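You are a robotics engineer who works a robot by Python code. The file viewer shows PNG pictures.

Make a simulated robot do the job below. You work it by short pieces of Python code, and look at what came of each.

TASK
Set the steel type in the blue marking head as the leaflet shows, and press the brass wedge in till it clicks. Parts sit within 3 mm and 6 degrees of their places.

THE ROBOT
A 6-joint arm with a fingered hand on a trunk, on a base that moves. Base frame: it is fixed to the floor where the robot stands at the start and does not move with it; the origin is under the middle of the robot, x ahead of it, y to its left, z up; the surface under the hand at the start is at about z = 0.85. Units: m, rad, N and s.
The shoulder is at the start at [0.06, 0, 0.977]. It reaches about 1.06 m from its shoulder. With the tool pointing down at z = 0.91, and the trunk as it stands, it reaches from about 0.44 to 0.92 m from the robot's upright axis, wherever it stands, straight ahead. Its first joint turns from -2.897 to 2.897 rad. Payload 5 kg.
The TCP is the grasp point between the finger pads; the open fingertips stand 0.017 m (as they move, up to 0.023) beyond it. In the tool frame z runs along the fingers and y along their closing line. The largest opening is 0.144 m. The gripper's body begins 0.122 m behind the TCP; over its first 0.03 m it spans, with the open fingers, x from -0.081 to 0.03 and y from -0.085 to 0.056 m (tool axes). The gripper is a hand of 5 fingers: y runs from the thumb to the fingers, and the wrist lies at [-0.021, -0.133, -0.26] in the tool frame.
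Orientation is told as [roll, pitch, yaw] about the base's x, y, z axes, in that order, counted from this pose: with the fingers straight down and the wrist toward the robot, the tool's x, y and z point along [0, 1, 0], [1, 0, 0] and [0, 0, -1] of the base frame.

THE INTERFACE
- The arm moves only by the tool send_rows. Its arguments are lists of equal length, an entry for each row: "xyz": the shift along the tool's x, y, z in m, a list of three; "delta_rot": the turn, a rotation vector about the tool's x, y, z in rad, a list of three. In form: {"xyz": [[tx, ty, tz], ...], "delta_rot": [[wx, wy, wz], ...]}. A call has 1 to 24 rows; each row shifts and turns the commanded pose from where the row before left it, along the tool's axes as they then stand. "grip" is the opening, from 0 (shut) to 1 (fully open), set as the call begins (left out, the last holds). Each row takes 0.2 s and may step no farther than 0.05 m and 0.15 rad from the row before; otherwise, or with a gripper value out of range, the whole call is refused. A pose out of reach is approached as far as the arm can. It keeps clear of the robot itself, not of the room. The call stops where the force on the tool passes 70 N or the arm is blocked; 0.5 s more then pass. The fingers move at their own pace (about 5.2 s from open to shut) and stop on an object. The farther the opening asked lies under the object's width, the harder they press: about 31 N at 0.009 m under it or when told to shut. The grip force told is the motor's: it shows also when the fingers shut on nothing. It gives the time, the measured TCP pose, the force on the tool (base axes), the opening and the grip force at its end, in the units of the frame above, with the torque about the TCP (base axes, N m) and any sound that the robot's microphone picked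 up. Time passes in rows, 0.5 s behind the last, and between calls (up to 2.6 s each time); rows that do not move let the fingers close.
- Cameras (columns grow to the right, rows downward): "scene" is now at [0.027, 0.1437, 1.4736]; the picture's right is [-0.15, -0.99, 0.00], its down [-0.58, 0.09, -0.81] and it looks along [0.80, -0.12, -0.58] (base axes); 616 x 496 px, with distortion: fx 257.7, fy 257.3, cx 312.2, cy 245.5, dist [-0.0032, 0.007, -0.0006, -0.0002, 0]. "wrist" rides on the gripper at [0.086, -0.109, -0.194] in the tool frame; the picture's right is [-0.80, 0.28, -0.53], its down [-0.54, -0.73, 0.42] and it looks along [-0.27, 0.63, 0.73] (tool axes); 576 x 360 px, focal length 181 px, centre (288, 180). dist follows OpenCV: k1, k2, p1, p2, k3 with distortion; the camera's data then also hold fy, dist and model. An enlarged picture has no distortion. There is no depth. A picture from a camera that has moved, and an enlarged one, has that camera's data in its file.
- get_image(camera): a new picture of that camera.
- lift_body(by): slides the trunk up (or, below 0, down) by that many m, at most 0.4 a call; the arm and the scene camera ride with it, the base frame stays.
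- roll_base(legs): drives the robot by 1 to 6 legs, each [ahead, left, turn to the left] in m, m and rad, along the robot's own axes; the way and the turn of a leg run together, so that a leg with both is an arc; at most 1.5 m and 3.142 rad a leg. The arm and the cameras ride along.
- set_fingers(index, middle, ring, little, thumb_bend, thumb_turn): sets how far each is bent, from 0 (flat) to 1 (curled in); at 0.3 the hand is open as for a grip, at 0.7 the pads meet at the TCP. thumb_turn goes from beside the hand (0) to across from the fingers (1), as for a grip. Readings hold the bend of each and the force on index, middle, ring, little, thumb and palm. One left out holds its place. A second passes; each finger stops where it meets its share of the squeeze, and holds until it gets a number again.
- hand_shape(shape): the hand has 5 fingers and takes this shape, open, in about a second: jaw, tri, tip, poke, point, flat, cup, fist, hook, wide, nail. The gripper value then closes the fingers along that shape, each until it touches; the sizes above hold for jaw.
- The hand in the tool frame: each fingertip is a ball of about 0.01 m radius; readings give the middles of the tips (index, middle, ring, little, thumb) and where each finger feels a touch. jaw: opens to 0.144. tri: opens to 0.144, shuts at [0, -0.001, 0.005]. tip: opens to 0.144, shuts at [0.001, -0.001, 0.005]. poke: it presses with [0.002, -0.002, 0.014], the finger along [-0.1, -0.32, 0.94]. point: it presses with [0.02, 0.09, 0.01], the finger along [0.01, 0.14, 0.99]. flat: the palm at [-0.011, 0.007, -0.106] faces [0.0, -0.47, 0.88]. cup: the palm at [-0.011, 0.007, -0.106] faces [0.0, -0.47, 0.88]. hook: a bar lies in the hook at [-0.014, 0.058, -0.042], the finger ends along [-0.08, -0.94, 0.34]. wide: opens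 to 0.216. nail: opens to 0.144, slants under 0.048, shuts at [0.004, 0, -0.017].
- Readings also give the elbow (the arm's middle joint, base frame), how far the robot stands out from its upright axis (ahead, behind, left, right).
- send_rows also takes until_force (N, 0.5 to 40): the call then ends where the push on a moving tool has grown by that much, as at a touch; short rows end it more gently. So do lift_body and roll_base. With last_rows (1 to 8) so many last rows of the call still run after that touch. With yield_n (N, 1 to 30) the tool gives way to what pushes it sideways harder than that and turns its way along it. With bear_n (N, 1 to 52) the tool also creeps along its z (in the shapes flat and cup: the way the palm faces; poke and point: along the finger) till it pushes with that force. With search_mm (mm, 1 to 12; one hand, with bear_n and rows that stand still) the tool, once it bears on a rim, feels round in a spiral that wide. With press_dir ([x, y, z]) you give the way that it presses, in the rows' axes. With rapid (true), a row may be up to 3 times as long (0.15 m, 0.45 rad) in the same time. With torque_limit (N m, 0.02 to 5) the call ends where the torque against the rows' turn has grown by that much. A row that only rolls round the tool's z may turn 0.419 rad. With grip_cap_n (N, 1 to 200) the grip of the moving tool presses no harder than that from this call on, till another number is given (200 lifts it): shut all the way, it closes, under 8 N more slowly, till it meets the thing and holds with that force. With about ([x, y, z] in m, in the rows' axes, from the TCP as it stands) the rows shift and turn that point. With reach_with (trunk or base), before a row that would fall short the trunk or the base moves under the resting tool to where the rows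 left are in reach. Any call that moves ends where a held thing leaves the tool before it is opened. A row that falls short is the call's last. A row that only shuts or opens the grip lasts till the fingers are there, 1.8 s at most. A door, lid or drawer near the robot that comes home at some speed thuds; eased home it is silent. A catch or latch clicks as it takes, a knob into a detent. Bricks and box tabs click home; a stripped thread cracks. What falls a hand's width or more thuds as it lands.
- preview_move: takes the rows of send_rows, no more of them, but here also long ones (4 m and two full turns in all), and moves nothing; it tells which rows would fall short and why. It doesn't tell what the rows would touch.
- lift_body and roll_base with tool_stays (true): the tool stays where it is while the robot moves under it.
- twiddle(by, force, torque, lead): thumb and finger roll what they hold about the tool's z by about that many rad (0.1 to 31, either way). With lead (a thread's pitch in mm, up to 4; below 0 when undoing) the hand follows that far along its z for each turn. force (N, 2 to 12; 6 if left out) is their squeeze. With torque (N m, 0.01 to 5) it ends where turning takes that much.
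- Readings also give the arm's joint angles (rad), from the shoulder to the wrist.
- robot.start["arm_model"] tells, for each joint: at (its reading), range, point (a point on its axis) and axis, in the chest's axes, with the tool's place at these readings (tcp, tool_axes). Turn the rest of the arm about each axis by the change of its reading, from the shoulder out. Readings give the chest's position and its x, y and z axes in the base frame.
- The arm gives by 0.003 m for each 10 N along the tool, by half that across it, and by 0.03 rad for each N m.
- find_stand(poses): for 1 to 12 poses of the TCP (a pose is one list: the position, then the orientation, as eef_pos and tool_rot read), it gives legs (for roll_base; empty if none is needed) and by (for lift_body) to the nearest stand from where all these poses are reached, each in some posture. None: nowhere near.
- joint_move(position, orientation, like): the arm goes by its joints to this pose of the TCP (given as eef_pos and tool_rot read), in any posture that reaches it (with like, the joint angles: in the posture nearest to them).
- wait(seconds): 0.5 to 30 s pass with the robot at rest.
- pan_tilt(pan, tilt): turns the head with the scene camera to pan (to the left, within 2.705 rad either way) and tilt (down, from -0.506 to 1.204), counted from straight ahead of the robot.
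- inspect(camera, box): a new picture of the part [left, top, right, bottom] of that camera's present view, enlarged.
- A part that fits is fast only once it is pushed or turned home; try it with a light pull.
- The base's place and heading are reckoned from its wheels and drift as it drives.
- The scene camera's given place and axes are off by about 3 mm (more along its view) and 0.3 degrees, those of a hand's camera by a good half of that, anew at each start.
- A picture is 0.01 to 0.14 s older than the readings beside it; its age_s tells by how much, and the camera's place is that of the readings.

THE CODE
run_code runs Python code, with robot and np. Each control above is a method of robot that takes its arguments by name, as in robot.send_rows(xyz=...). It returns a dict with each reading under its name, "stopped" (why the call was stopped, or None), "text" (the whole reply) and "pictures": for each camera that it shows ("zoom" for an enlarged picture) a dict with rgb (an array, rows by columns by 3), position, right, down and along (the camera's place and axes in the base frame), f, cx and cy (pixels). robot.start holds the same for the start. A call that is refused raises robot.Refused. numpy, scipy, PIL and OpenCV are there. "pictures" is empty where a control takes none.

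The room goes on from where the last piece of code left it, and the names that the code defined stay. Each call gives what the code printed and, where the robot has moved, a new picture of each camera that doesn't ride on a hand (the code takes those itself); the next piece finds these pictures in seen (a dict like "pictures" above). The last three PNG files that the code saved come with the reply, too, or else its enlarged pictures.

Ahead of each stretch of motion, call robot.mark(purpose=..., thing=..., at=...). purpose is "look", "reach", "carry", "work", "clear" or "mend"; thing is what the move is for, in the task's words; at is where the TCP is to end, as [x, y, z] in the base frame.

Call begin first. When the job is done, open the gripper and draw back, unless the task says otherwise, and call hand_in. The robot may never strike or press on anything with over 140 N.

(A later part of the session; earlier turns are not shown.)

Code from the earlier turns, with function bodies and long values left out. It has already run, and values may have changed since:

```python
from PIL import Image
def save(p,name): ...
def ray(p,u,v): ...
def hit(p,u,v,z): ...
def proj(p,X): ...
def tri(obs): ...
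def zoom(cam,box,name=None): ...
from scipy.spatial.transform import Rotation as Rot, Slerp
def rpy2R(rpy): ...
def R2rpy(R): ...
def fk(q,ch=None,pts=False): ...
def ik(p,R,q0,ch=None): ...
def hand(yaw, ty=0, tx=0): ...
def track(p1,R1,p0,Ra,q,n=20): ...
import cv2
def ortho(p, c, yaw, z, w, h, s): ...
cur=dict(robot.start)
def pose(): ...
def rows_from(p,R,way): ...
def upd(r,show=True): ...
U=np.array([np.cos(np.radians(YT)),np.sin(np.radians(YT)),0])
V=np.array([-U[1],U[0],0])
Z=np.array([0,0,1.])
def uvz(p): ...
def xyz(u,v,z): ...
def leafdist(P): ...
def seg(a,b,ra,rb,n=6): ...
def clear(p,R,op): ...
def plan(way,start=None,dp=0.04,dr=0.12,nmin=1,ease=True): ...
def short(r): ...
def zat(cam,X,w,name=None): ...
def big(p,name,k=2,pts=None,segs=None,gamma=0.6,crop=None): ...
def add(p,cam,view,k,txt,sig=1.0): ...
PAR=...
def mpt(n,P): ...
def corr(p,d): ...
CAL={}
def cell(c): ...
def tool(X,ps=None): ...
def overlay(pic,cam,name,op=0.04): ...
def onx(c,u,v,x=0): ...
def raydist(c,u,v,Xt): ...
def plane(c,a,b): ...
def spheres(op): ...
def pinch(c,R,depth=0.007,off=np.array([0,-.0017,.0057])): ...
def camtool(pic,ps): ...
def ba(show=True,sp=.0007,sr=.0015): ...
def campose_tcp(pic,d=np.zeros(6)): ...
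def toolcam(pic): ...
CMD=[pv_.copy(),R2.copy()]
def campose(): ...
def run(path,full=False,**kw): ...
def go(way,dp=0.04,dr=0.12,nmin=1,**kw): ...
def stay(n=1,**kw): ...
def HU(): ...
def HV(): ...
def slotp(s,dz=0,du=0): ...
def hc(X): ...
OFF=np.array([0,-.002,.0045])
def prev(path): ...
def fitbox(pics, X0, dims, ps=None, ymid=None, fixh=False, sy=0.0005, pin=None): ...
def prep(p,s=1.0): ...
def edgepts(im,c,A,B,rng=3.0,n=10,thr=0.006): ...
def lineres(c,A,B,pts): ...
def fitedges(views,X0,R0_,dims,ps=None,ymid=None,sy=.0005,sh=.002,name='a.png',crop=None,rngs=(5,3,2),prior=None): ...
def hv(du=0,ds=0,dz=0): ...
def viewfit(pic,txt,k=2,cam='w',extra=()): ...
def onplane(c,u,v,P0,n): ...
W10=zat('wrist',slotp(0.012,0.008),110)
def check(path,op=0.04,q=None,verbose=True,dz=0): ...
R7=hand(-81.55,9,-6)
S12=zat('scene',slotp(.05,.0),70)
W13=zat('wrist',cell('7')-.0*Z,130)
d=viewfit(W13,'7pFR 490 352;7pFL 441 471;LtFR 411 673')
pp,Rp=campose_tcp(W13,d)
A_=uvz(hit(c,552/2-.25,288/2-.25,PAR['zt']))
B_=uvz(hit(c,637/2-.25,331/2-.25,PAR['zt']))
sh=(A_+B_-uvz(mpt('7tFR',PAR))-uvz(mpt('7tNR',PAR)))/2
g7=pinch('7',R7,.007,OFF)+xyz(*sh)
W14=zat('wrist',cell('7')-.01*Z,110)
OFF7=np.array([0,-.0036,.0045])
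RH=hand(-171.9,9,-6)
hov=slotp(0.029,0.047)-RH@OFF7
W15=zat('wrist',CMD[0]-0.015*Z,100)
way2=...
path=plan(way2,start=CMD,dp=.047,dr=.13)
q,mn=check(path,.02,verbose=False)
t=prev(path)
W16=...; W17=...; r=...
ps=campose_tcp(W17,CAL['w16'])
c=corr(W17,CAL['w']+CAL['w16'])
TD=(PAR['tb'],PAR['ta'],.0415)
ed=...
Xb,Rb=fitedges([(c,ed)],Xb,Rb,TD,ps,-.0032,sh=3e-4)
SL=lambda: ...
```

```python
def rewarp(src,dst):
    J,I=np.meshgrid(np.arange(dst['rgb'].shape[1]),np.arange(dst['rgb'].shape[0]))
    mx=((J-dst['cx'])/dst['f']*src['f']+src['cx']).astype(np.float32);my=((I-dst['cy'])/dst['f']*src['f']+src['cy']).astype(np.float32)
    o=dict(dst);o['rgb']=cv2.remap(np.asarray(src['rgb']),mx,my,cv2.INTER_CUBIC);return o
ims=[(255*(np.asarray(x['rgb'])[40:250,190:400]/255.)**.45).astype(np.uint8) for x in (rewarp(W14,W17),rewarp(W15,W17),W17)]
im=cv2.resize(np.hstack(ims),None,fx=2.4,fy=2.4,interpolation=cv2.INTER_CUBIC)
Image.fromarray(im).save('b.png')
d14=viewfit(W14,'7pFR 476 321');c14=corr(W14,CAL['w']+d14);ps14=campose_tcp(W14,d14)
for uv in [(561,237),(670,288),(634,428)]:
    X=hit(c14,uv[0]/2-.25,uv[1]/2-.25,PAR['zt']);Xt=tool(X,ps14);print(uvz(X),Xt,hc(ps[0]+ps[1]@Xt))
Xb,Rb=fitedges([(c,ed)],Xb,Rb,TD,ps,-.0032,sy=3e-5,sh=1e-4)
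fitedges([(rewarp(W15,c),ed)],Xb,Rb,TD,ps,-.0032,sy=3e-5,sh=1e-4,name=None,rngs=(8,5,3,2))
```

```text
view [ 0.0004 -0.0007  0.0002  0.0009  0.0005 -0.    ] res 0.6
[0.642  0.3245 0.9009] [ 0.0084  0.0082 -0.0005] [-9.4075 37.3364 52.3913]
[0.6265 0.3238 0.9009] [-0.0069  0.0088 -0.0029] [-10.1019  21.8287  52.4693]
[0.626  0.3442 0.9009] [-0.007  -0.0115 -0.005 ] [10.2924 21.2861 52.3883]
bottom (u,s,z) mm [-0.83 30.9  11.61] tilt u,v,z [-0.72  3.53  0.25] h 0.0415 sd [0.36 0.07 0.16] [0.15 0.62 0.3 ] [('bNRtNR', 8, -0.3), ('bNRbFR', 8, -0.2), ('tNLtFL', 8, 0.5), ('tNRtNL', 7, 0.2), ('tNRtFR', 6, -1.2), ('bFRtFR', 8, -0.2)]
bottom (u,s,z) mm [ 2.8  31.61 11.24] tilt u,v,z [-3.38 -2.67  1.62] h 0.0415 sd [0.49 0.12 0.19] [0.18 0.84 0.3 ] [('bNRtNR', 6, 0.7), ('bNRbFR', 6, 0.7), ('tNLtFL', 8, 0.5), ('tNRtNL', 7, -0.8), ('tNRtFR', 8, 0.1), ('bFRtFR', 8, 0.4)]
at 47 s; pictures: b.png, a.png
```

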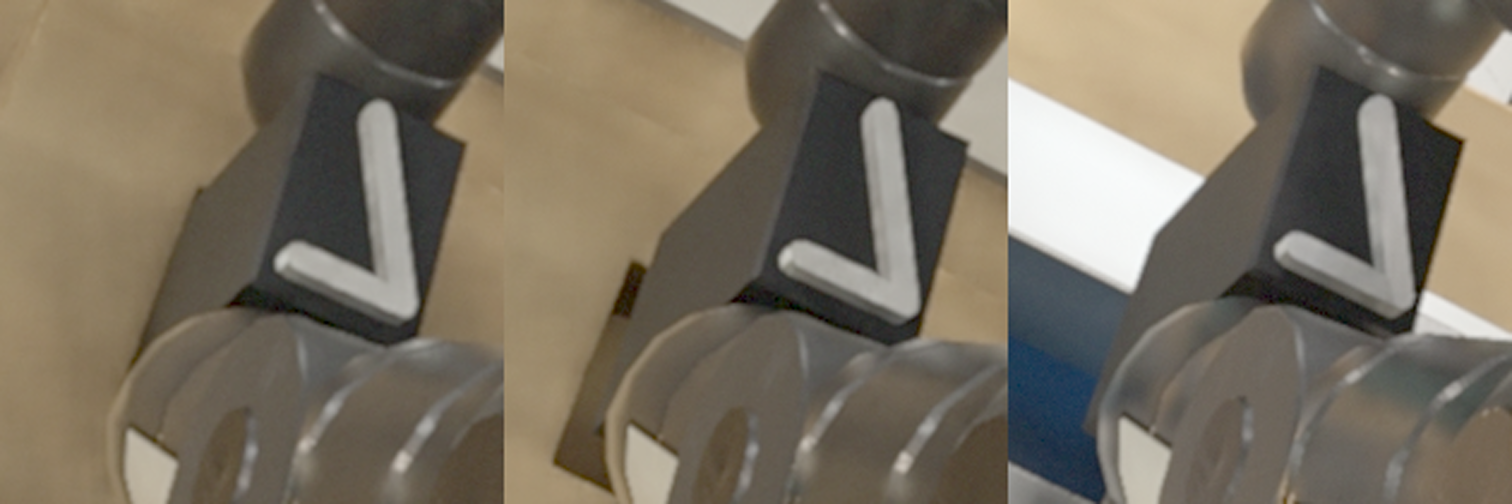

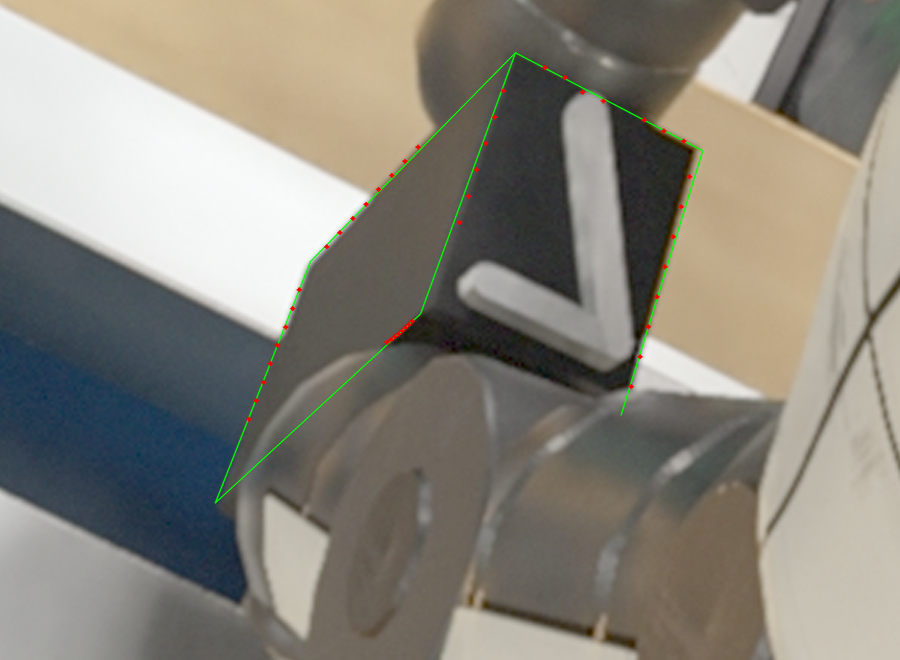

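```python
for n,uv,z in [('bNR',(502,277),.0109),('bFR',(444,436),.0109),('tNR',(640,135),.0524),('tNL',(761,198),.0524),('tFL',(718,356),.0524),('tFR',(583,305),.0524)]:
    print(n,hc(hit(c,uv[0]/2-.25,uv[1]/2-.25,PAR['hz']+z)).round(2))
def boxsegs(X,R,dims):
    P=lambda a,b,h:X+R@np.array([a*dims[0],b*dims[1],h*dims[2]]);C=[(1,1),(1,-1),(-1,-1),(-1,1)]
    return [(P(*C[i],h),P(*C[i-1],h)) for i in range(4) for h in(0,1)]+[(P(*k,0),P(*k,1)) for k in C]
B=np.array([HU(),HV(),Z]).T
big(c,'a.png',k=5,gamma=.45,crop=[200,50,400,240])
big(c,'b.png',k=5,gamma=.45,crop=[200,50,400,240],segs=boxsegs(slotp(.0308,.0109,.000),B,TD))
```

```text
bNR [-11.86  38.4   10.9 ]
bFR [10.17 38.06 10.9 ]
tNR [-9.87 37.82 52.4 ]
tNL [-9.84 22.61 52.4 ]
tFL [10.33 22.3  52.4 ]
tFR [12.11 37.59 52.4 ]
at 47 s; pictures: a.png, b.png
```

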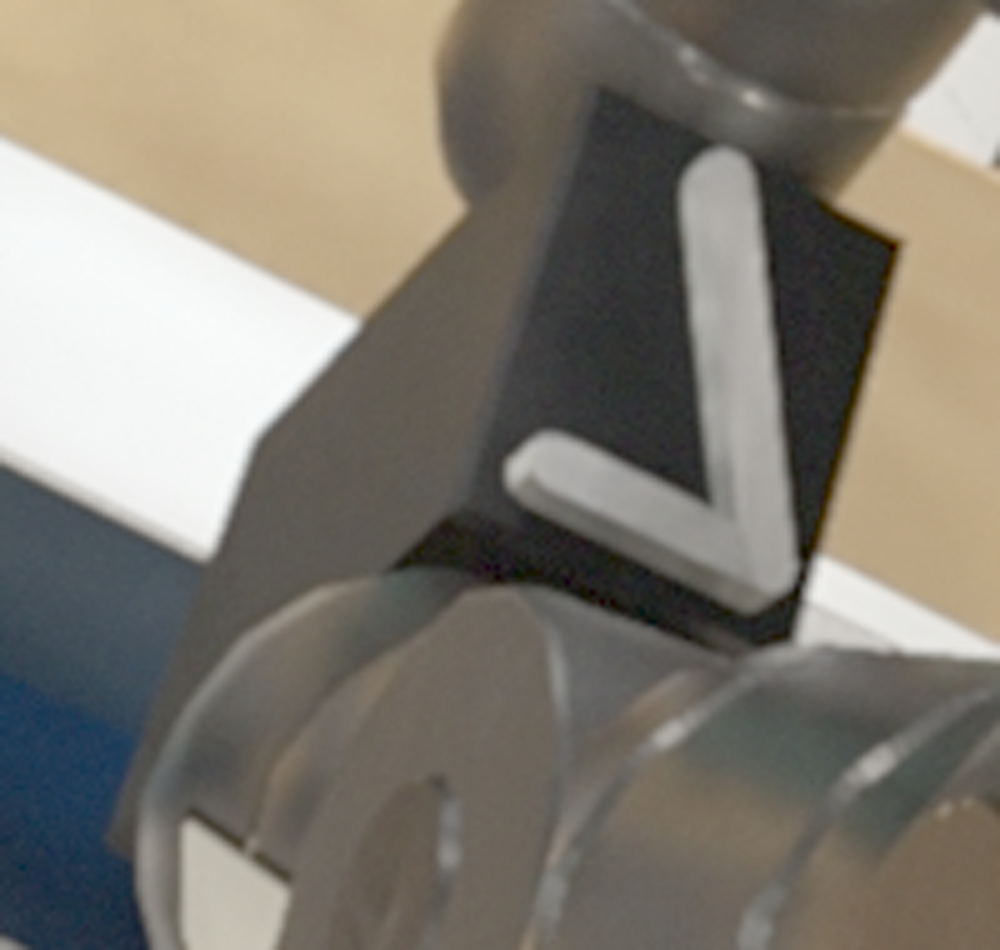

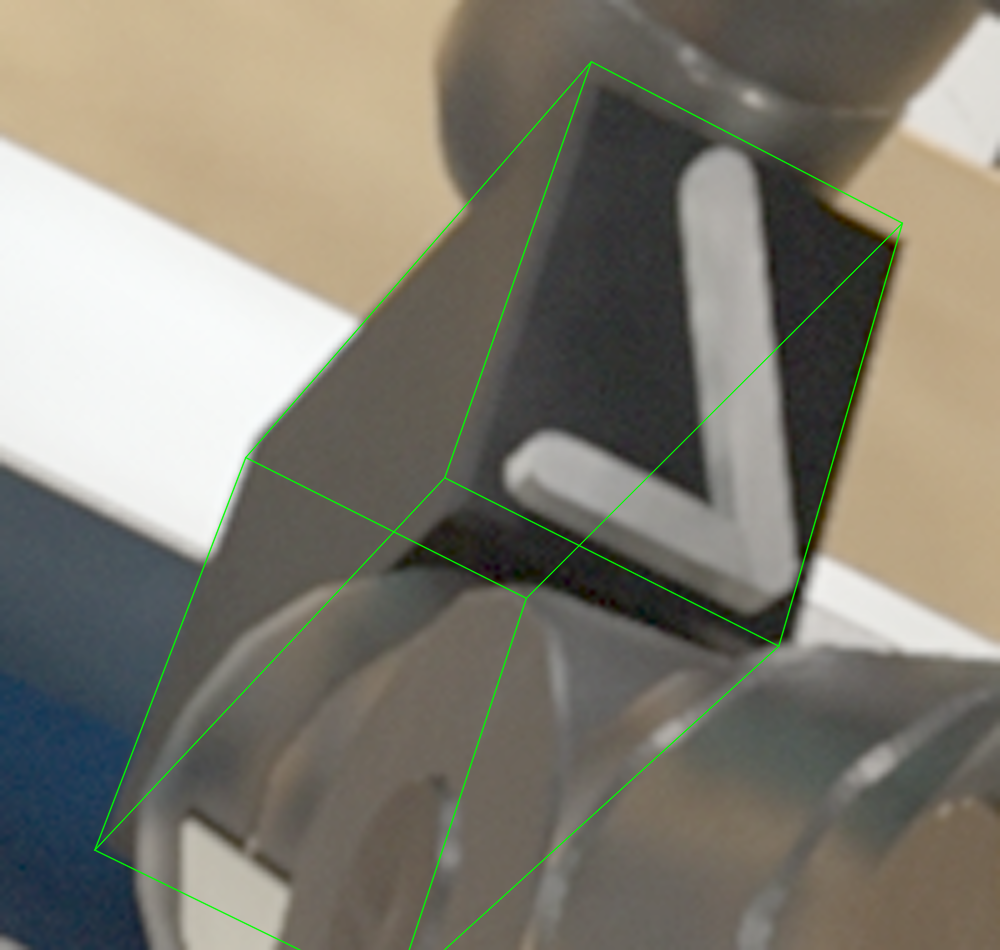

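```python
c12=corr(S12,CAL['s']+CAL['s11'])
d10=viewfit(W10,'HtFL 496 38;HtNL 313 421;HbFL 262 53;HbNL 62 398;HsFL 522 230;HsNL 452 383');c10=corr(W10,CAL['w']+d10)
X,e=tri([(c12,385/2-.25,448/2-.25),(c10,661/2-.25,241/2-.25)]);print('2 top FL',hc(X),e)
X,e=tri([(c12,466/2-.25,560/2-.25),(c10,604/2-.25,397/2-.25)]);print('2 top NL',hc(X),e)
def about(ps,Xb,rotdeg,shift):
    # new commanded pose: turn about point Xb (head axes u,v,z), then shift
    Q=Rot.from_rotvec(np.array([HU(),HV(),Z]).T@np.radians(rotdeg)).as_matrix()
    return Xb+Q@(ps[0]-Xb)+shift,Q@CMD[1]
CMD[0]=ps[0].copy();Xb=slotp(.0303,.0109,-.0007)
a=about(ps,Xb,[0.8,-2.2,-0.3],hv(.7,-2.5,-7));b=about(ps,Xb,[0.8,-2.2,-0.3],hv(.7,-4,-28))
r=go([a,b],dp=0.005,until_force=3)
W18=zat('wrist',slotp(0.045,0.0),160);big(W18,'a.png')
W19=zat('wrist',slotp(0.025,0.015),96);big(W19,'b.png',gamma=.45)
```

```text
view [-0.0004  0.0007 -0.0003 -0.0008  0.0018  0.0028] res 1.6
2 top FL [ 9.8926  0.0799 22.2391] [0.00010828191814792683, 0.00010828191814785583]
2 top NL [-12.9513  -2.2142  24.409 ] [0.00013508925629639147, 0.00013508925629639686]
t 48.2 stop stopped in row 5: the force on the tool changed by as much as was asked; the commanded pose now lies on the row's line, as far along as the tool got uvz [ 0.3749 -0.3416  0.928 ] rot [0.137, -0.071, -3.002] F [0.5, 0.4, 0.7] T [-0.03, -0.01, -0.03] w 0.0168 ff 18.1 [16.1, 0.0, 0.0, 0.0, 16.0, 0.0]
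time: 48.2
eef_pos: [0.4213, -0.2824, 0.928]
tool_rot: [0.137, -0.071, -3.002]
force: [0.5, 0.4, 0.7]
ft_torque: [-0.03, -0.01, -0.03]
grip_width: 0.0168
finger_force: 18.1
shape: tip
bend: [0.67, 1.0, 1.0, 1.0, 0.63, 1.0]
finger forces: [16.1, 0.0, 0.0, 0.0, 16.0, 0.0]
fingertips: [[0.0028, 0.0144, 0.0052], [-0.0127, -0.0026, -0.0828], [-0.0351, -0.0056, -0.0928], [-0.0536, -0.0085, -0.1004], [0.0024, -0.0223, 0.0046]]
touch: [[0.0028, 0.0076, 0.0048], -, -, -, [0.0015, -0.0143, 0.0051]]
joint angles: [0.387, 0.412, 0.0, 1.735, -1.07, 1.941, 2.154]
elbow: [0.2261, -0.0653, 1.3654]
joints allow a turn about the tool's z of: [1.222, -2.269]
trunk travel left (down, up): [-0.465, 0.125]
robot x, y, heading: [0.0002, 0.0019, 0.001]
stands out: [0.628, 0.319, 0.319, 0.337]
chest position: [0.0006, -0.0017, 1.0562]
chest axes: [[1.0, 0.0, -0.0009], [0.0, 1.0, 0.0002], [0.0009, -0.0002, 1.0]]
head pan, tilt: [-0.148, 0.621]
stopped in row 5: the force on the tool changed by as much as was asked; the commanded pose now lies on the row's line, as far along as the tool got
  cmd [ 0.376  -0.3409  0.9295] read-cmd [-1.1 -0.7 -1.5] cam-cmd [0.6 0.3 0.8] rot [ 0.0003  0.0003 -0.0008] tips [0.0028, 0.0144, 0.0052] [0.0024, -0.0223, 0.0046] [('touch', [[0.0028, 0.0076, 0.0048], None, None, None, [0.0015, -0.0143, 0.0051]]), ('stopped in row 5', "the force on the tool changed by as much as was asked; the commanded pose now lies on the row's line, as far along as the tool got")]
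at 48 s; pictures: scene, a.png, b.png
```

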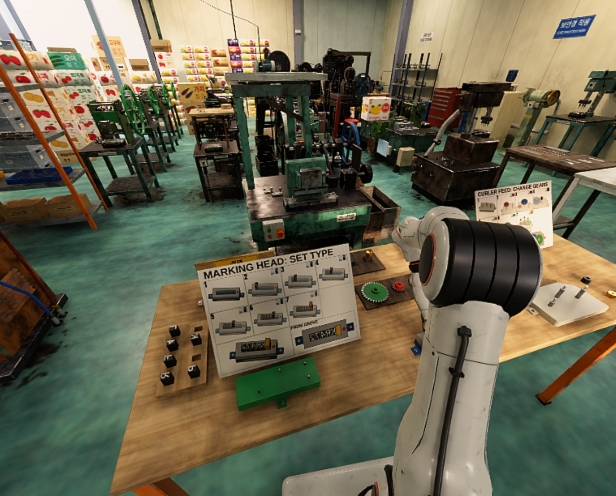

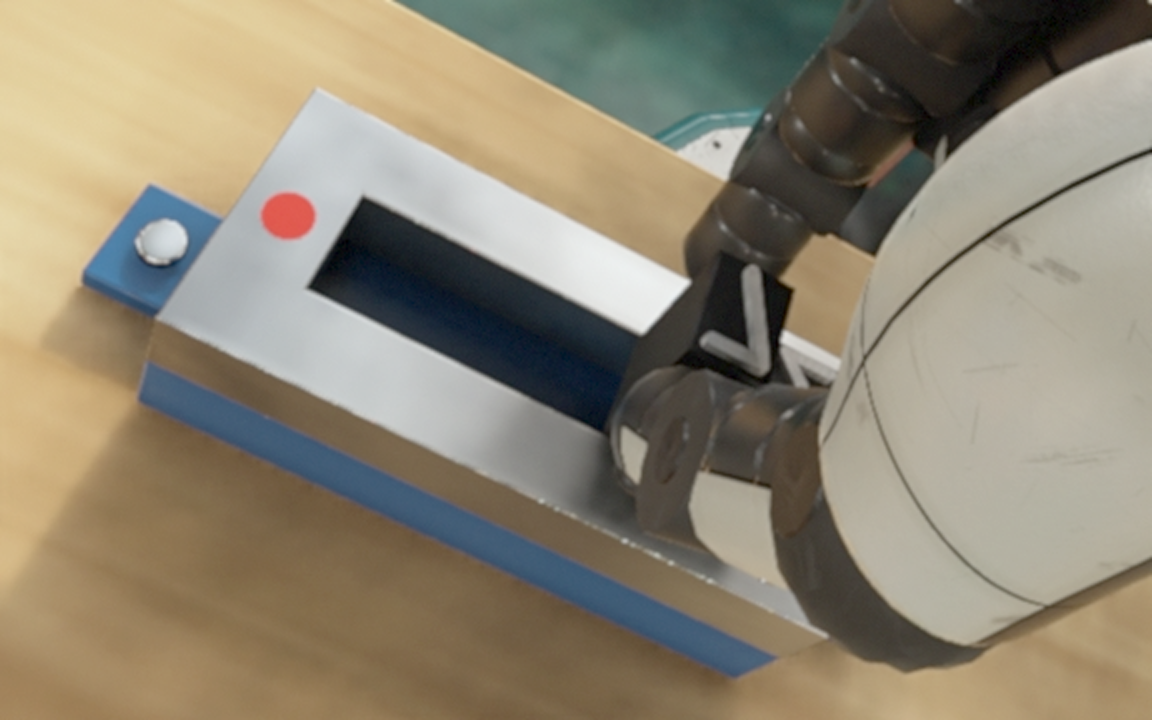

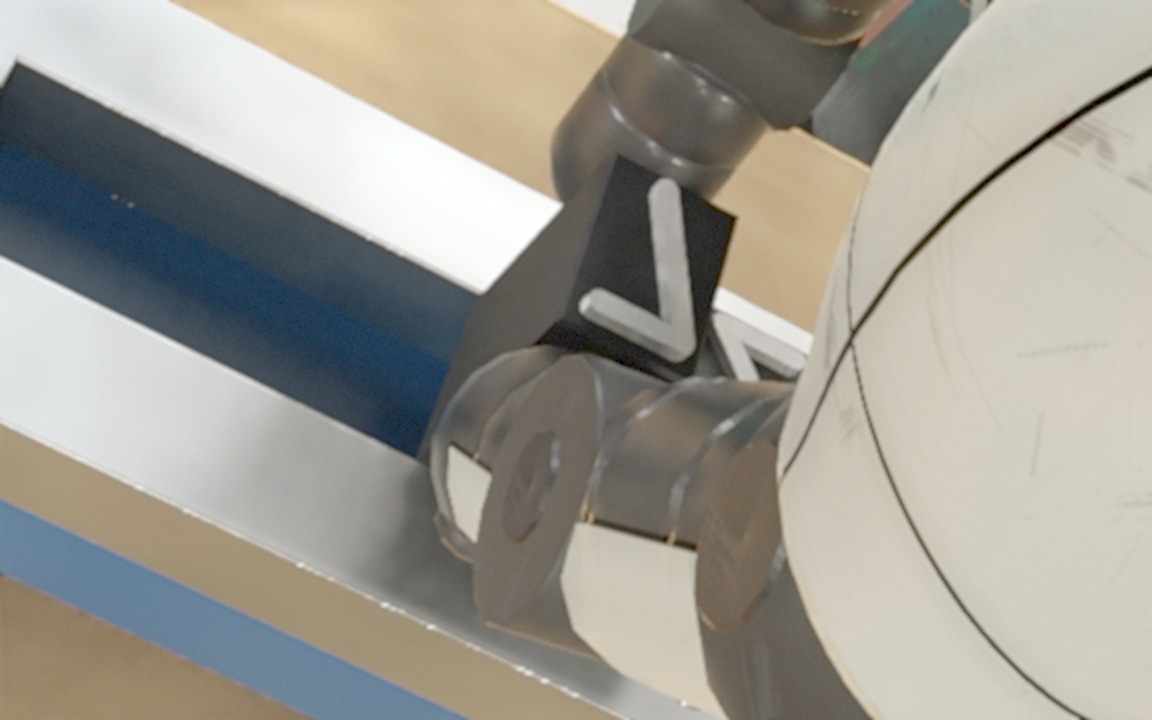

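```python
d=viewfit(W18,'HtNR 317 88;HtFR 156 318;HbFR 138 402;HbFL 733 678;HsNR 363 195;HsFR 307 288',extra=((W19,'HsNR 17 60'),))
c=corr(W19,CAL['w']+d);ps=campose_tcp(W19,d);print(hc(ps[0]))
for n,uv in [('bNR',(478,295)),('bFR',(420,455))]: print(n,hc(hit(c,uv[0]/2-.25,uv[1]/2-.25,PAR['hz']+.0006)))
big(c,'a.png',k=7,gamma=.45,crop=[180,125,290,250]);big(c,'b.png',k=7,gamma=.45,crop=[180,125,290,250],segs=SL())
```

```text
view [ 0.      0.0001  0.0009  0.0009 -0.0005 -0.0018] res 1.9
[-1.9624 26.3903 38.0627]
bNR [-10.7914  35.638    0.6   ]
bFR [10.8873 35.2639  0.6   ]
at 48 s; pictures: a.png, b.png
```

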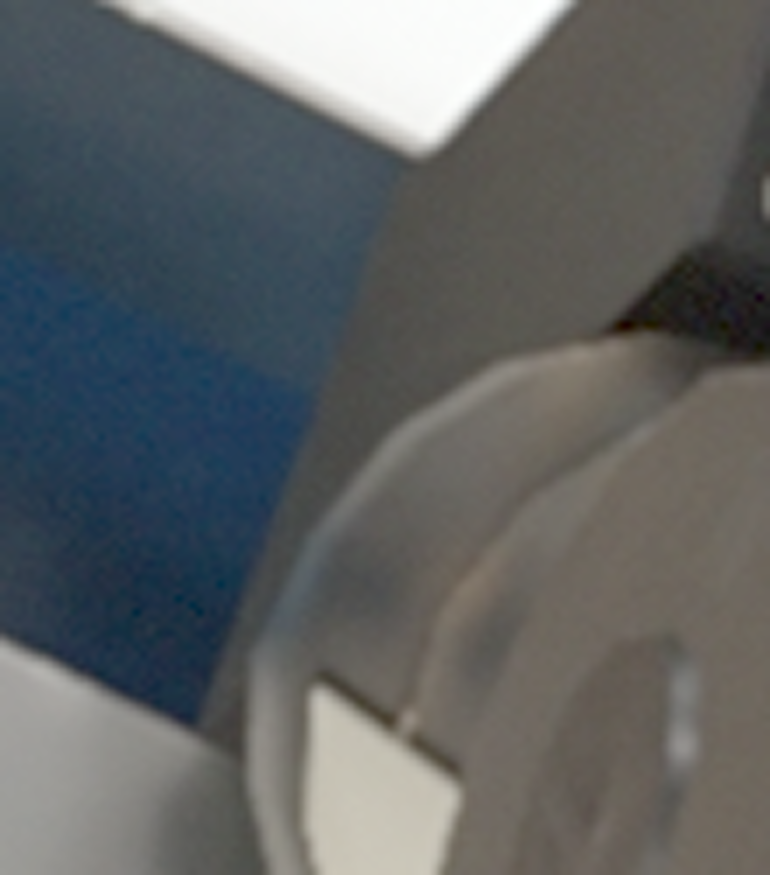

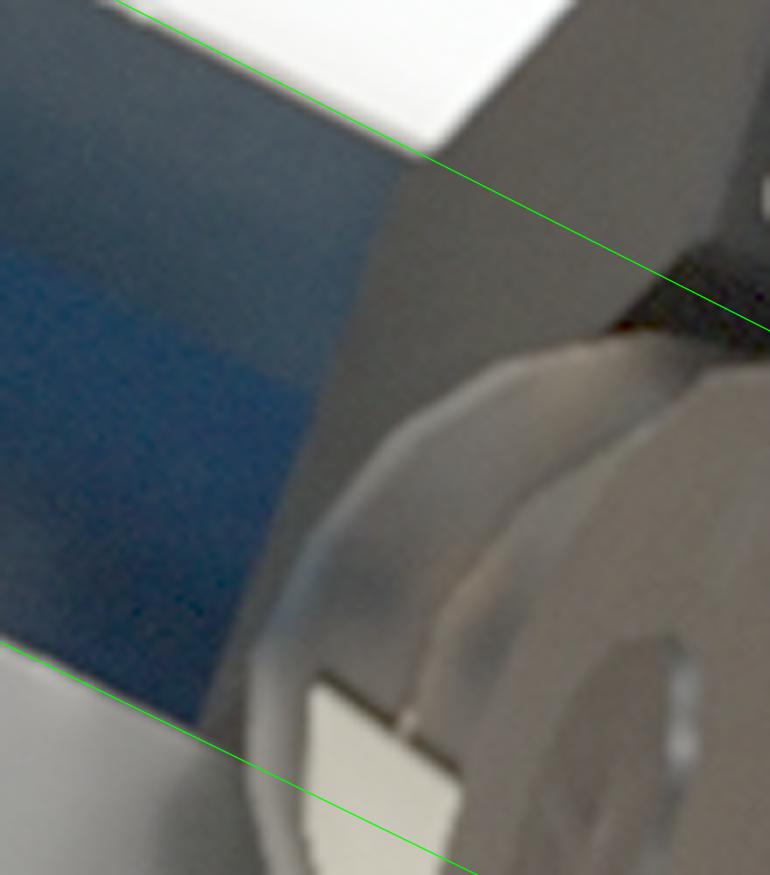

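```python
CMD[:]=[ps[0].copy(),b[1]];p0=CMD[0].copy();Rr=CMD[1]
r=run([(p0+hv(-.6,-.5,.7),Rr),(p0+hv(-.6,-1,-1.5),Rr),(p0+hv(-.6,-1.3,-5),Rr),(p0+hv(-.6,-1.7,-10),Rr),(p0+hv(-.6,-2.2,-15),Rr),(p0+hv(-.6,-2.5,-18),Rr)],until_force=4)
W18=zat('wrist',slotp(0.045,0.0),165);big(W18,'a.png')
W19=zat('wrist',slotp(0.025,0.015),96);big(W19,'b.png',gamma=.45)
```

```text
t 50.3 stop stopped in row 6: the force on the tool changed by as much as was asked; the commanded pose now lies on the row's line, as far along as the tool got uvz [ 0.3746 -0.3385  0.9102] rot [0.141, -0.066, -3.001] F [-0.2, 0.3, -0.1] T [0.01, 0.01, 0.02] w 0.0168 ff 17.6 [16.0, 0.1, 0.1, 0.1, 16.3, 0.1]
time: 50.3
eef_pos: [0.4205, -0.2794, 0.9102]
tool_rot: [0.141, -0.066, -3.001]
force: [-0.2, 0.3, -0.1]
ft_torque: [0.01, 0.01, 0.02]
grip_width: 0.0168
finger_force: 17.6
shape: tip
bend: [0.67, 1.0, 1.0, 1.0, 0.63, 1.0]
finger forces: [16.0, 0.1, 0.1, 0.1, 16.3, 0.1]
fingertips: [[0.0024, 0.0151, 0.0064], [-0.0127, -0.0026, -0.0828], [-0.0351, -0.0056, -0.0928], [-0.0536, -0.0085, -0.1004], [0.0024, -0.0223, 0.0046]]
touch: [[0.002, 0.0078, 0.0048], -, -, -, [0.0016, -0.014, 0.0049]]
joint angles: [0.384, 0.424, 0.0, 1.765, -1.037, 1.88, 2.206]
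elbow: [0.2299, -0.0687, 1.3639]
joints allow a turn about the tool's z of: [1.222, -2.269]
trunk travel left (down, up): [-0.465, 0.125]
robot x, y, heading: [0.0002, 0.0019, 0.001]
stands out: [0.625, 0.319, 0.319, 0.334]
chest position: [0.0006, -0.0018, 1.0563]
chest axes: [[1.0, 0.0, -0.0009], [0.0, 1.0, 0.0003], [0.0009, -0.0003, 1.0]]
head pan, tilt: [-0.148, 0.621]
stopped in row 6: the force on the tool changed by as much as was asked; the commanded pose now lies on the row's line, as far along as the tool got
  cmd [ 0.374  -0.3384  0.9102] read-cmd [ 0.6 -0.1 -0. ] cam-cmd [-0.3  0.1  0. ] rot [ 0.0011 -0.0015 -0.0009] tips [0.0024, 0.0151, 0.0064] [0.0024, -0.0223, 0.0046] [('touch', [[0.002, 0.0078, 0.0048], None, None, None, [0.0016, -0.014, 0.0049]]), ('stopped in row 6', "the force on the tool changed by as much as was asked; the commanded pose now lies on the row's line, as far along as the tool got")]
at 50 s; pictures: scene, a.png, b.png
```

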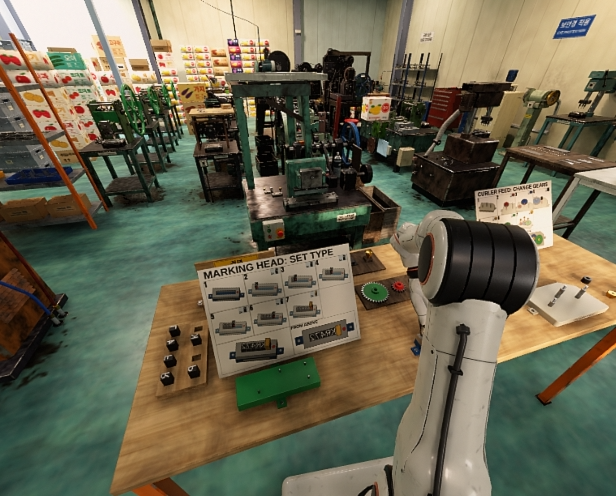

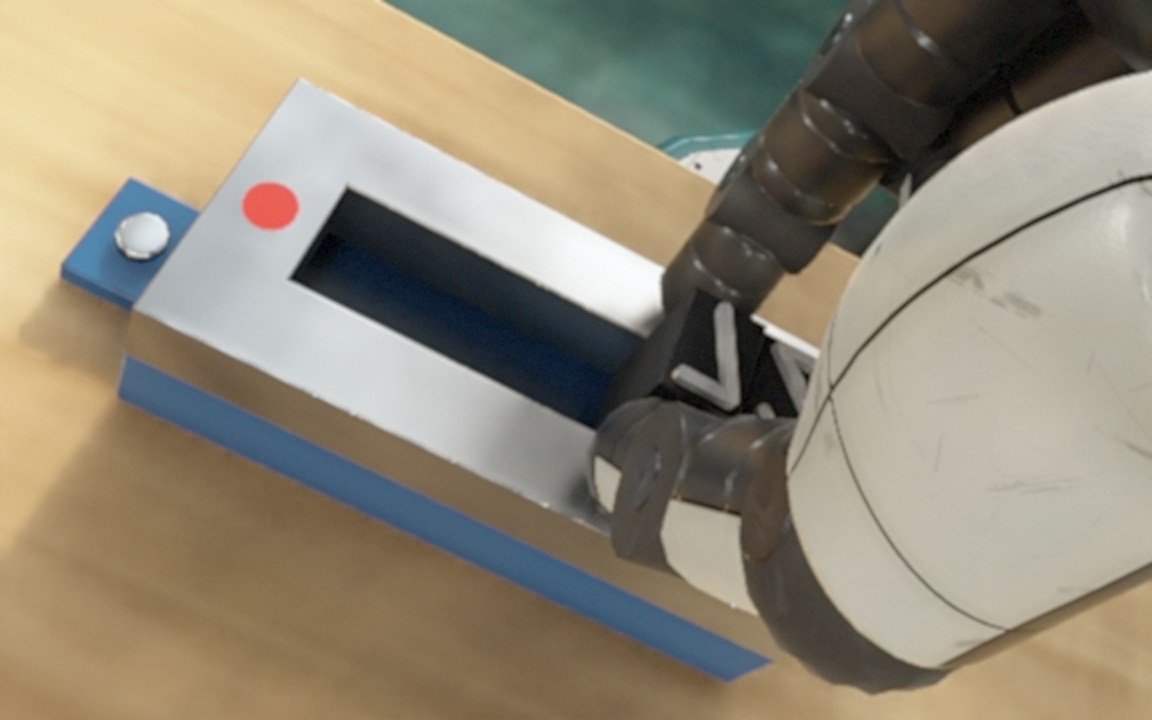

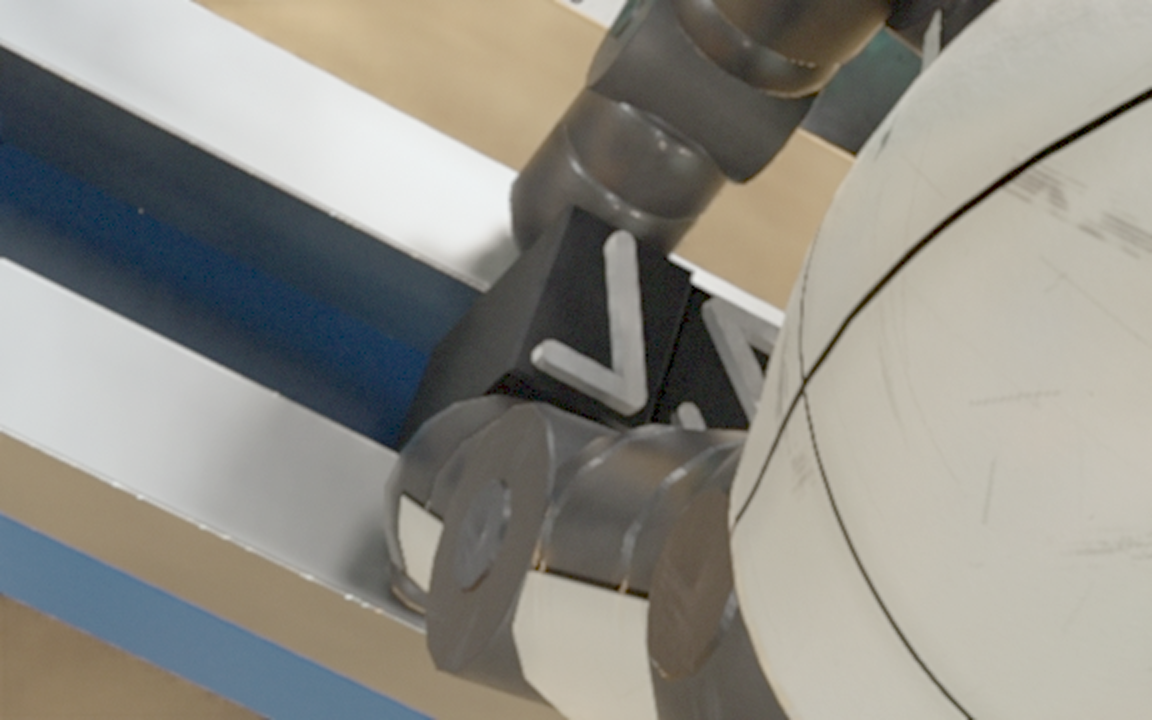

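```python
d=viewfit(W18,'HtNR 300 78;HtFR 133 308;HbFR 117 397;HbFL 726 684;HsNR 348 185;HsFR 289 279')
c=corr(W19,CAL['w']+d);ps=campose_tcp(W19,d);print(hc(ps[0]))
for n,uv,z in [('tNR',(574,204),.0225),('tNL',(693,272),.0225),('tFL',(646,424),.0225),('tFR',(508,372),.0225),('bNR',(433,350),-.019),('2 NR',(691,285),.0215)]: print(n,hc(hit(c,uv[0]/2-.25,uv[1]/2-.25,PAR['hz']+z)))
```

```text
view [ 0.0009  0.0003 -0.0005  0.0005  0.0001 -0.003 ] res 1.5
[-3.9764 23.3184 19.261 ]
tNR [-12.5166  31.805   22.5   ]
tNL [-11.8731  16.6214  22.5   ]
tFL [ 7.3119 16.7812 22.5   ]
tFR [ 9.1558 32.4636 22.5   ]
bNR [-12.1934  31.8285 -19.    ]
2 NR [-10.928   16.0801  21.5   ]
at 50 s; pictures: none, as the robot has not moved
```

```python
CMD[:]=[ps[0].copy(),Rr]
robot.mark(purpose='clear',thing='steel type 7',at=(CMD[0]+0.035*Z).tolist())
r=stay(1,grip=0.052/0.144,grip_cap_n=200);print(cur['fingertips'],cur['bend'])
W20=zat('wrist',slotp(0.025,0.015),110);big(W20,'a.png',gamma=.45)
for ty in(-8,-4,0,4):
    R4=hand(-81.55,ty,-1);g4=pinch('4',R4,.006,OFF);q,e=ik(g4,R4,[-.9,.9,0,.7,-1.4,2.4,1.3],np.array(cur['chest position']));print(ty,q,e,ik(g4+.05*Z-.01*U,R4,q,np.array(cur['chest position'])))
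    RH=hand(8.1,ty,-1);print('   ',[ik(slotp(.04,z),RH,[.89,-.1,0,2.15,.43,1,-1.7],np.array(cur['chest position']))[0] for z in(.018,.07)])
```

```text
t 52.0 stop None uvz [ 0.3745 -0.3386  0.9097] rot [0.141, -0.066, -3.001] F [-0.9, -0.5, -0.3] T [0.0, 0.01, 0.0] w 0.051 ff 0.0 [0.1, 0.1, 0.0, 0.0, 0.1, 0.0]
  cmd [ 0.3739 -0.3373  0.9109] read-cmd [ 0.5 -1.2 -1.2] cam-cmd [-0.4 -1.  -1.1] rot [ 0.0041 -0.0032  0.0012] tips [0.0011, 0.0364, 0.0062] [0.001, -0.0384, 0.0045] [('mean force', [-0.12, 0.11, 0.22])]
[[0.0011, 0.0364, 0.0062], [-0.0115, -0.0056, -0.0677], [-0.036, -0.0116, -0.0804], [-0.0522, -0.0119, -0.0881], [0.001, -0.0384, 0.0045]] [0.55, 0.93, 0.96, 0.96, 0.55, 1.0]
-8 [-0.9392  1.2378  0.      0.3736 -1.713   2.8623  0.9199] 0.006420722447643773 (array([-0.949 ,  1.1055,  0.    ,  0.4949, -1.7105,  2.8623,  0.9256]), np.float64(0.011731551750075746))
    [array([ 0.9176,  0.0025,  0.    ,  2.2918,  0.7979,  0.7171, -2.0525]), array([ 0.9175, -0.0851,  0.    ,  2.2367,  0.6238,  0.8205, -1.8978])]
-4 [-0.956   1.1817  0.      0.4769 -1.5483  2.6568  1.1674] 5.870048279759235e-09 (array([-0.9658,  1.1177,  0.    ,  0.472 , -1.7432,  2.8623,  0.9594]), np.float64(0.0009823745084981213))
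    [array([ 0.9405,  0.043 ,  0.    ,  2.2443,  0.7401,  0.8017, -2.0214]), array([ 0.9404, -0.0418,  0.    ,  2.1903,  0.5904,  0.9056, -1.8901])]
0 [-0.9741  1.0819  0.      0.6604 -1.3783  2.4187  1.4388] 2.4986309361749935e-14 (array([-0.9841,  1.0256,  0.    ,  0.6399, -1.503 ,  2.5709,  1.2952]), np.float64(1.8225787960153882e-08))
    [array([ 0.9615,  0.0855,  0.    ,  2.1965,  0.6901,  0.885 , -1.9974]), array([ 0.9615,  0.0029,  0.    ,  2.144 ,  0.5595,  0.9887, -1.8841])]
4 [-0.9926  1.0135  0.      0.7883 -1.3029  2.2704  1.6161] 6.364084077429604e-10 (array([-1.003 ,  0.9544,  0.    ,  0.7711, -1.3964,  2.3991,  1.5005]), np.float64(1.0024250282785137e-10))
    [array([ 0.9808,  0.1296,  0.    ,  2.1486,  0.6459,  0.967 , -1.9784]), array([ 0.9807,  0.0488,  0.    ,  2.0978,  0.5305,  1.07  , -1.8793])]
at 52 s; pictures: scene, a.png
```

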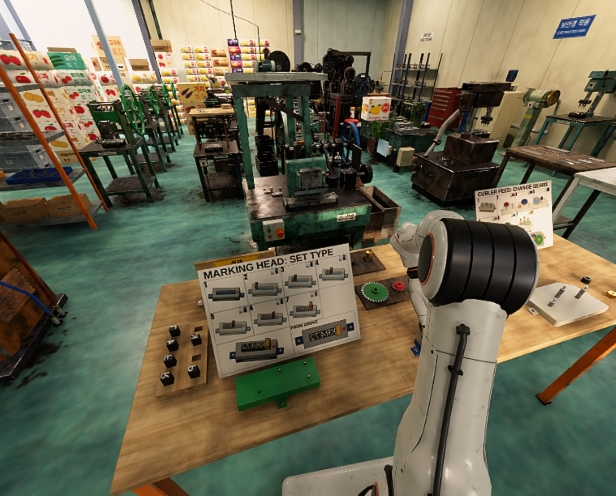

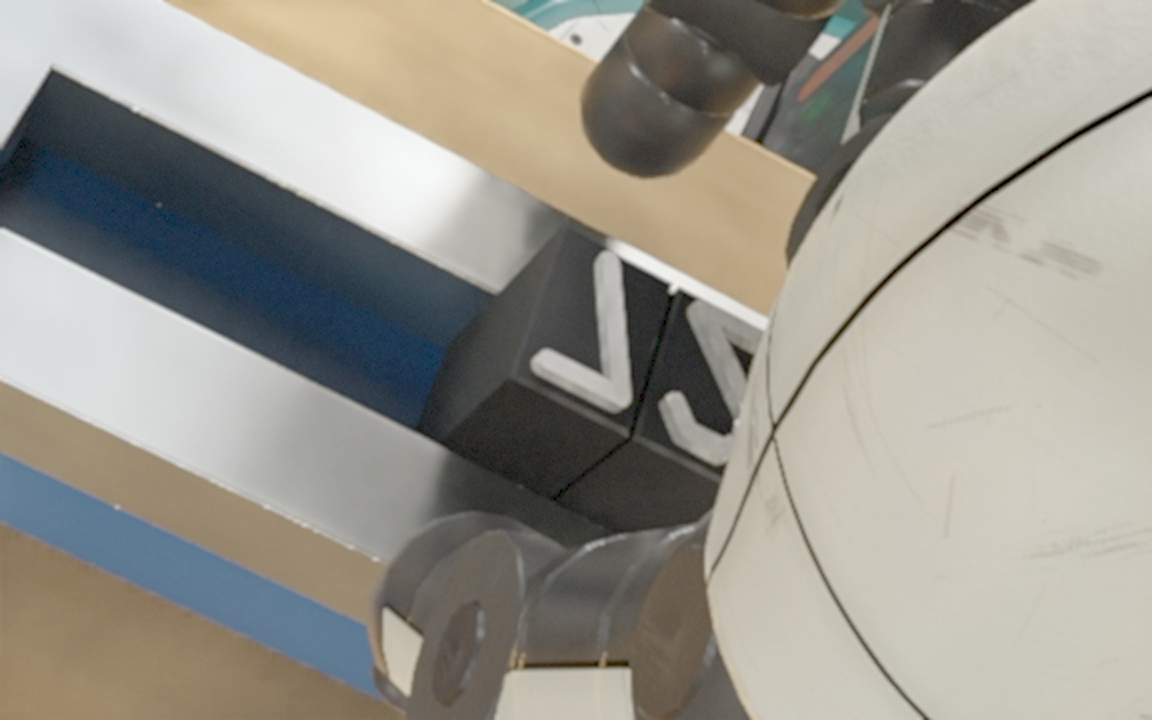

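```python
R4=hand(-81.55,0,-1);OFF=np.array([0,-.0025,.0045]);g4=pinch('4',R4,.0062,OFF)
p0=CMD[0].copy()
way=[(p0+.035*Z,CMD[1]),(p0+.06*Z+.06*V+.004*U,hand(-165,7,-4)),(xyz(.42,0.0,.99),hand(-130,4,-2)),(xyz(.47,0.33,.975),hand(-90,1,-1)),(g4+.05*Z-.025*U-.005*V,R4),(g4+.026*Z,R4)]
path=plan(way,start=CMD,dp=.047,dr=.135);q,mn=check(path,.04,verbose=False);t=prev(path);print(len(path),mn,t[:150])
if t.startswith('every') and mn>.02:
    robot.mark(purpose='reach',thing='steel type 4',at=g4.tolist())
    r=run(path,grip=0.036/0.144);print(cur['fingertips'])
    W21=zat('wrist',cell('4')-.01*Z+.01*U,170);big(corr(W21,CAL['w']),'a.png')
    S21=zat('scene',slotp(.05,.0),60);big(S21,'b.png')
```

```text
20 0.04894081354278612 every row is in reach
fingertips at the last pose, as now bent (base frame): [[0.524, 0.44, 0.921], [0.505, 0.481, 0.994], [0.482, 0.483, 1.006], [0.4
t 57.3 stop None uvz [0.583  0.3944 0.925 ] rot [-0.001, -0.017, -1.422] F [-0.6, 0.9, 0.2] T [0.01, -0.02, 0.01] w 0.037 ff 0.0 [0.0, 0.0, 0.0, 0.0, 0.0, 0.0]
  cmd [0.5835 0.3956 0.9252] read-cmd [-0.5 -1.3 -0.2] cam-cmd [1.1 0.2 1.9] rot [-0.0005  0.0025  0.0035] tips [0.0001, 0.0283, 0.0049] [0.0002, -0.0292, 0.004] []
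[[0.0001, 0.0283, 0.0049], [-0.012, -0.0052, -0.067], [-0.0353, -0.0105, -0.0781], [-0.0519, -0.0117, -0.0869], [0.0002, -0.0292, 0.004]]
at 57 s; pictures: scene, a.png, b.png
```

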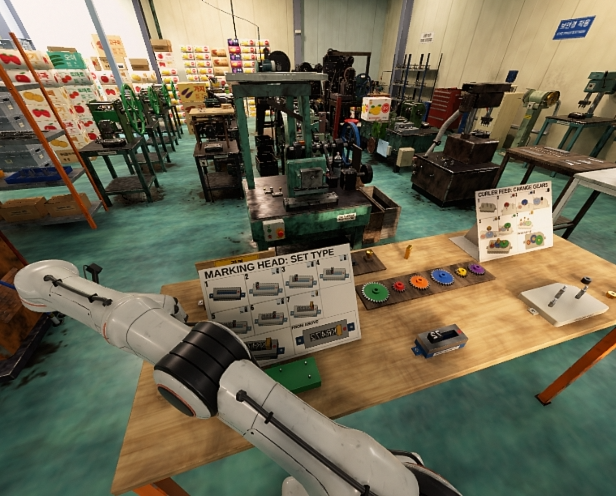

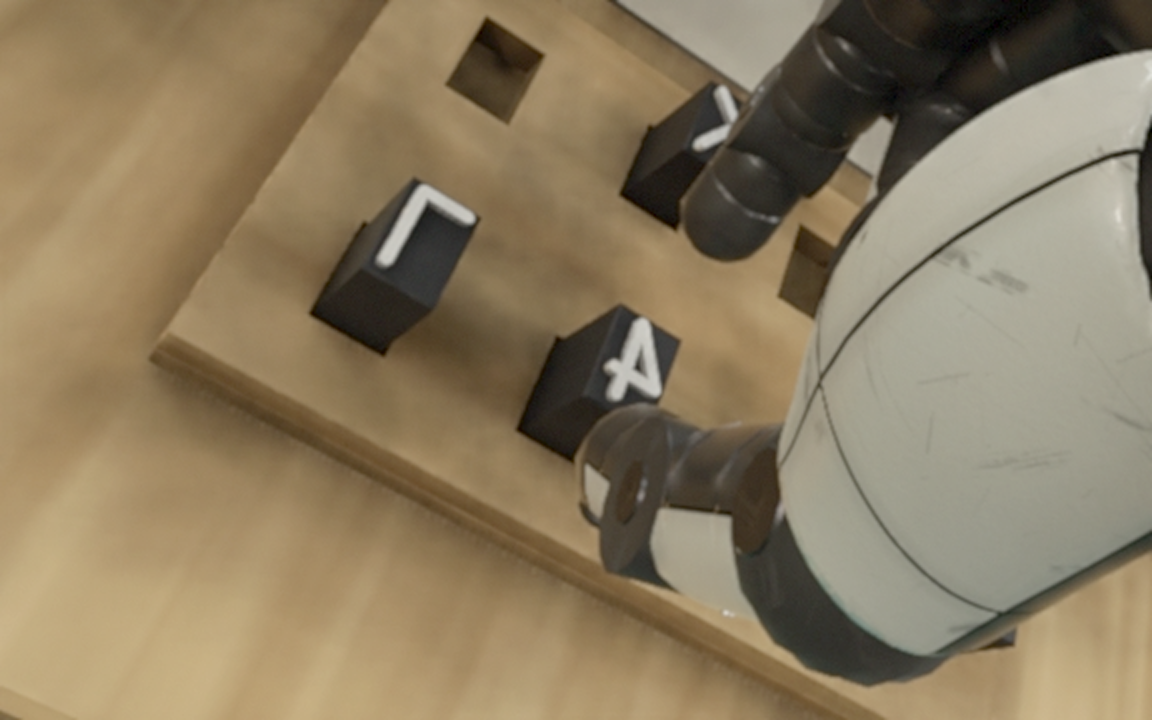

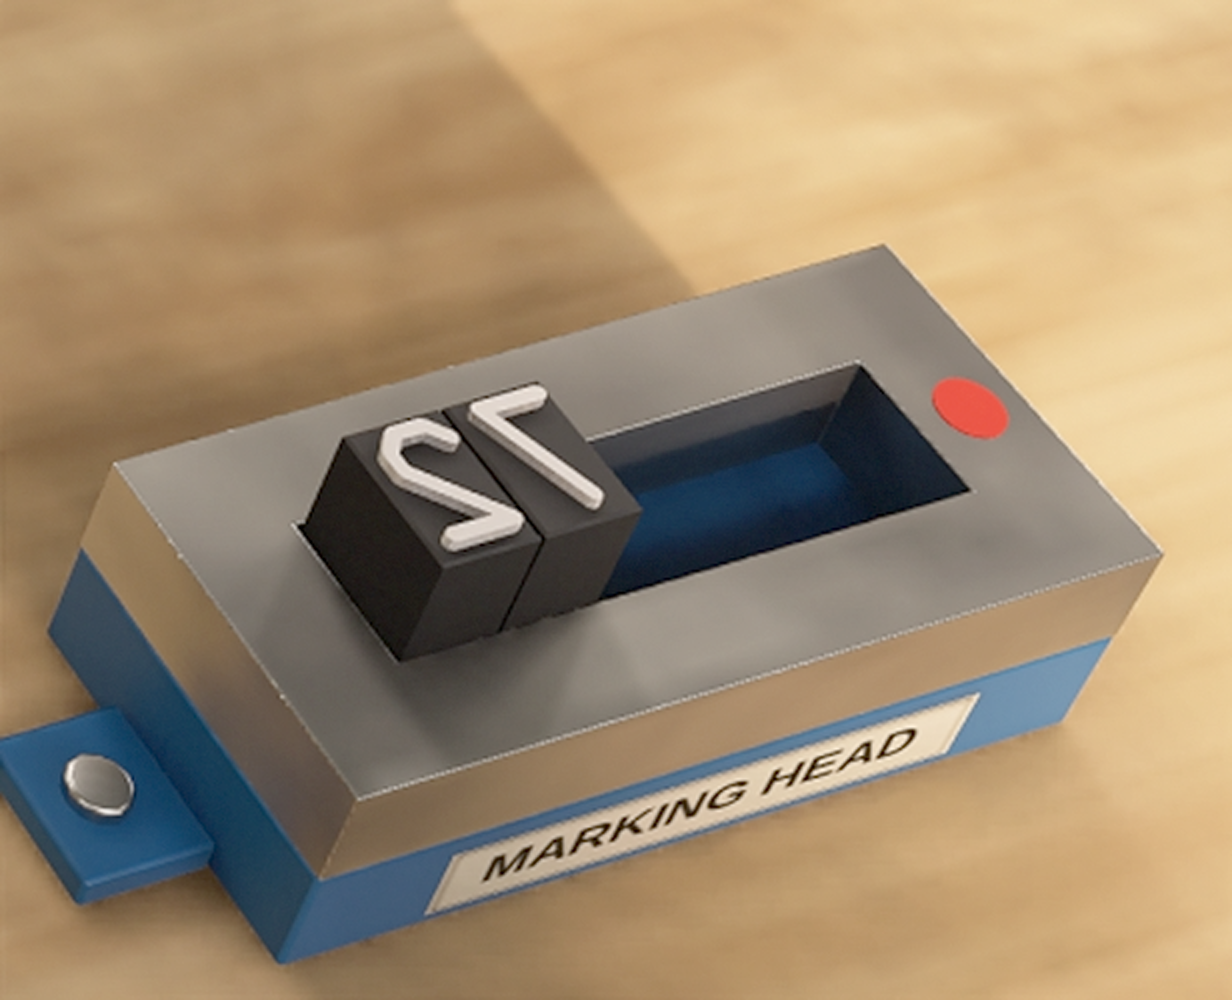

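```python
d=viewfit(W21,'7pFR 487 16;7pNR 545 54;7pNL 508 125;7pFL 445 85;LpFR 365 222;LpFL 310 314;LpNL 385 355;LtFR 416 178;LtNR 481 217;4pFR 557 336;4pFL 516 429;4tFR 620 304;4tNR 681 341;KpFL 620 194;2pFR 801 224;2pFL 777 295')
pp,Rp=campose_tcp(W21,d);print(uvz(pp-CMD[0]),Rot.from_matrix(Rp@CMD[1].T).as_rotvec());CMD[0]=pp.copy()
r=go([(g4+.016*Z,R4),(g4,R4)],dp=0.009,until_force=4)
if not r['stopped'] and abs(cur['fingertips'][0][0])<.002:
    r=stay(1,grip=0,grip_cap_n=18)
W22=zat('wrist',cell('4')-.01*Z+.01*U,130);big(W22,'a.png')
```

```text
view [ 0.0017  0.0002 -0.0005 -0.0012 -0.0007 -0.0024] res 1.4
[-0.0003  0.0005  0.003 ] [0.0013 0.0042 0.0048]
t 59.0 stop None uvz [0.5834 0.3932 0.8992] rot [-0.001, -0.017, -1.422] F [0.2, -0.5, 0.5] T [-0.01, 0.0, 0.02] w 0.037 ff 0.0 [0.0, 0.0, 0.1, 0.0, 0.0, 0.1]
  cmd [0.5835 0.3956 0.8992] read-cmd [-0.  -2.4  0. ] cam-cmd [-0.6 -0.6  0.4] rot [-0.0013  0.0036  0.0026] tips [0.0001, 0.0283, 0.0049] [0.0002, -0.0292, 0.004] []
t 60.9 stop None uvz [0.5835 0.3932 0.899 ] rot [-0.001, -0.017, -1.422] F [0.5, -1.2, 0.4] T [0.02, -0.02, -0.05] w 0.0189 ff 17.8 [15.3, 0.1, 0.0, 0.0, 15.3, 0.0]
  cmd [0.5835 0.3956 0.8992] read-cmd [ 0.1 -2.4 -0.2] cam-cmd [-0.5 -0.5  0.2] rot [-0.0014  0.0038  0.0032] tips [0.0019, 0.015, 0.0058] [0.0, -0.0223, 0.0037] [('mean force', [-0.06, -0.13, -0.07]), ('touch', [[0.0026, 0.0074, 0.0055], None, None, None, [0.0, -0.0144, 0.0037]])]
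at 61 s; pictures: scene, a.png
```

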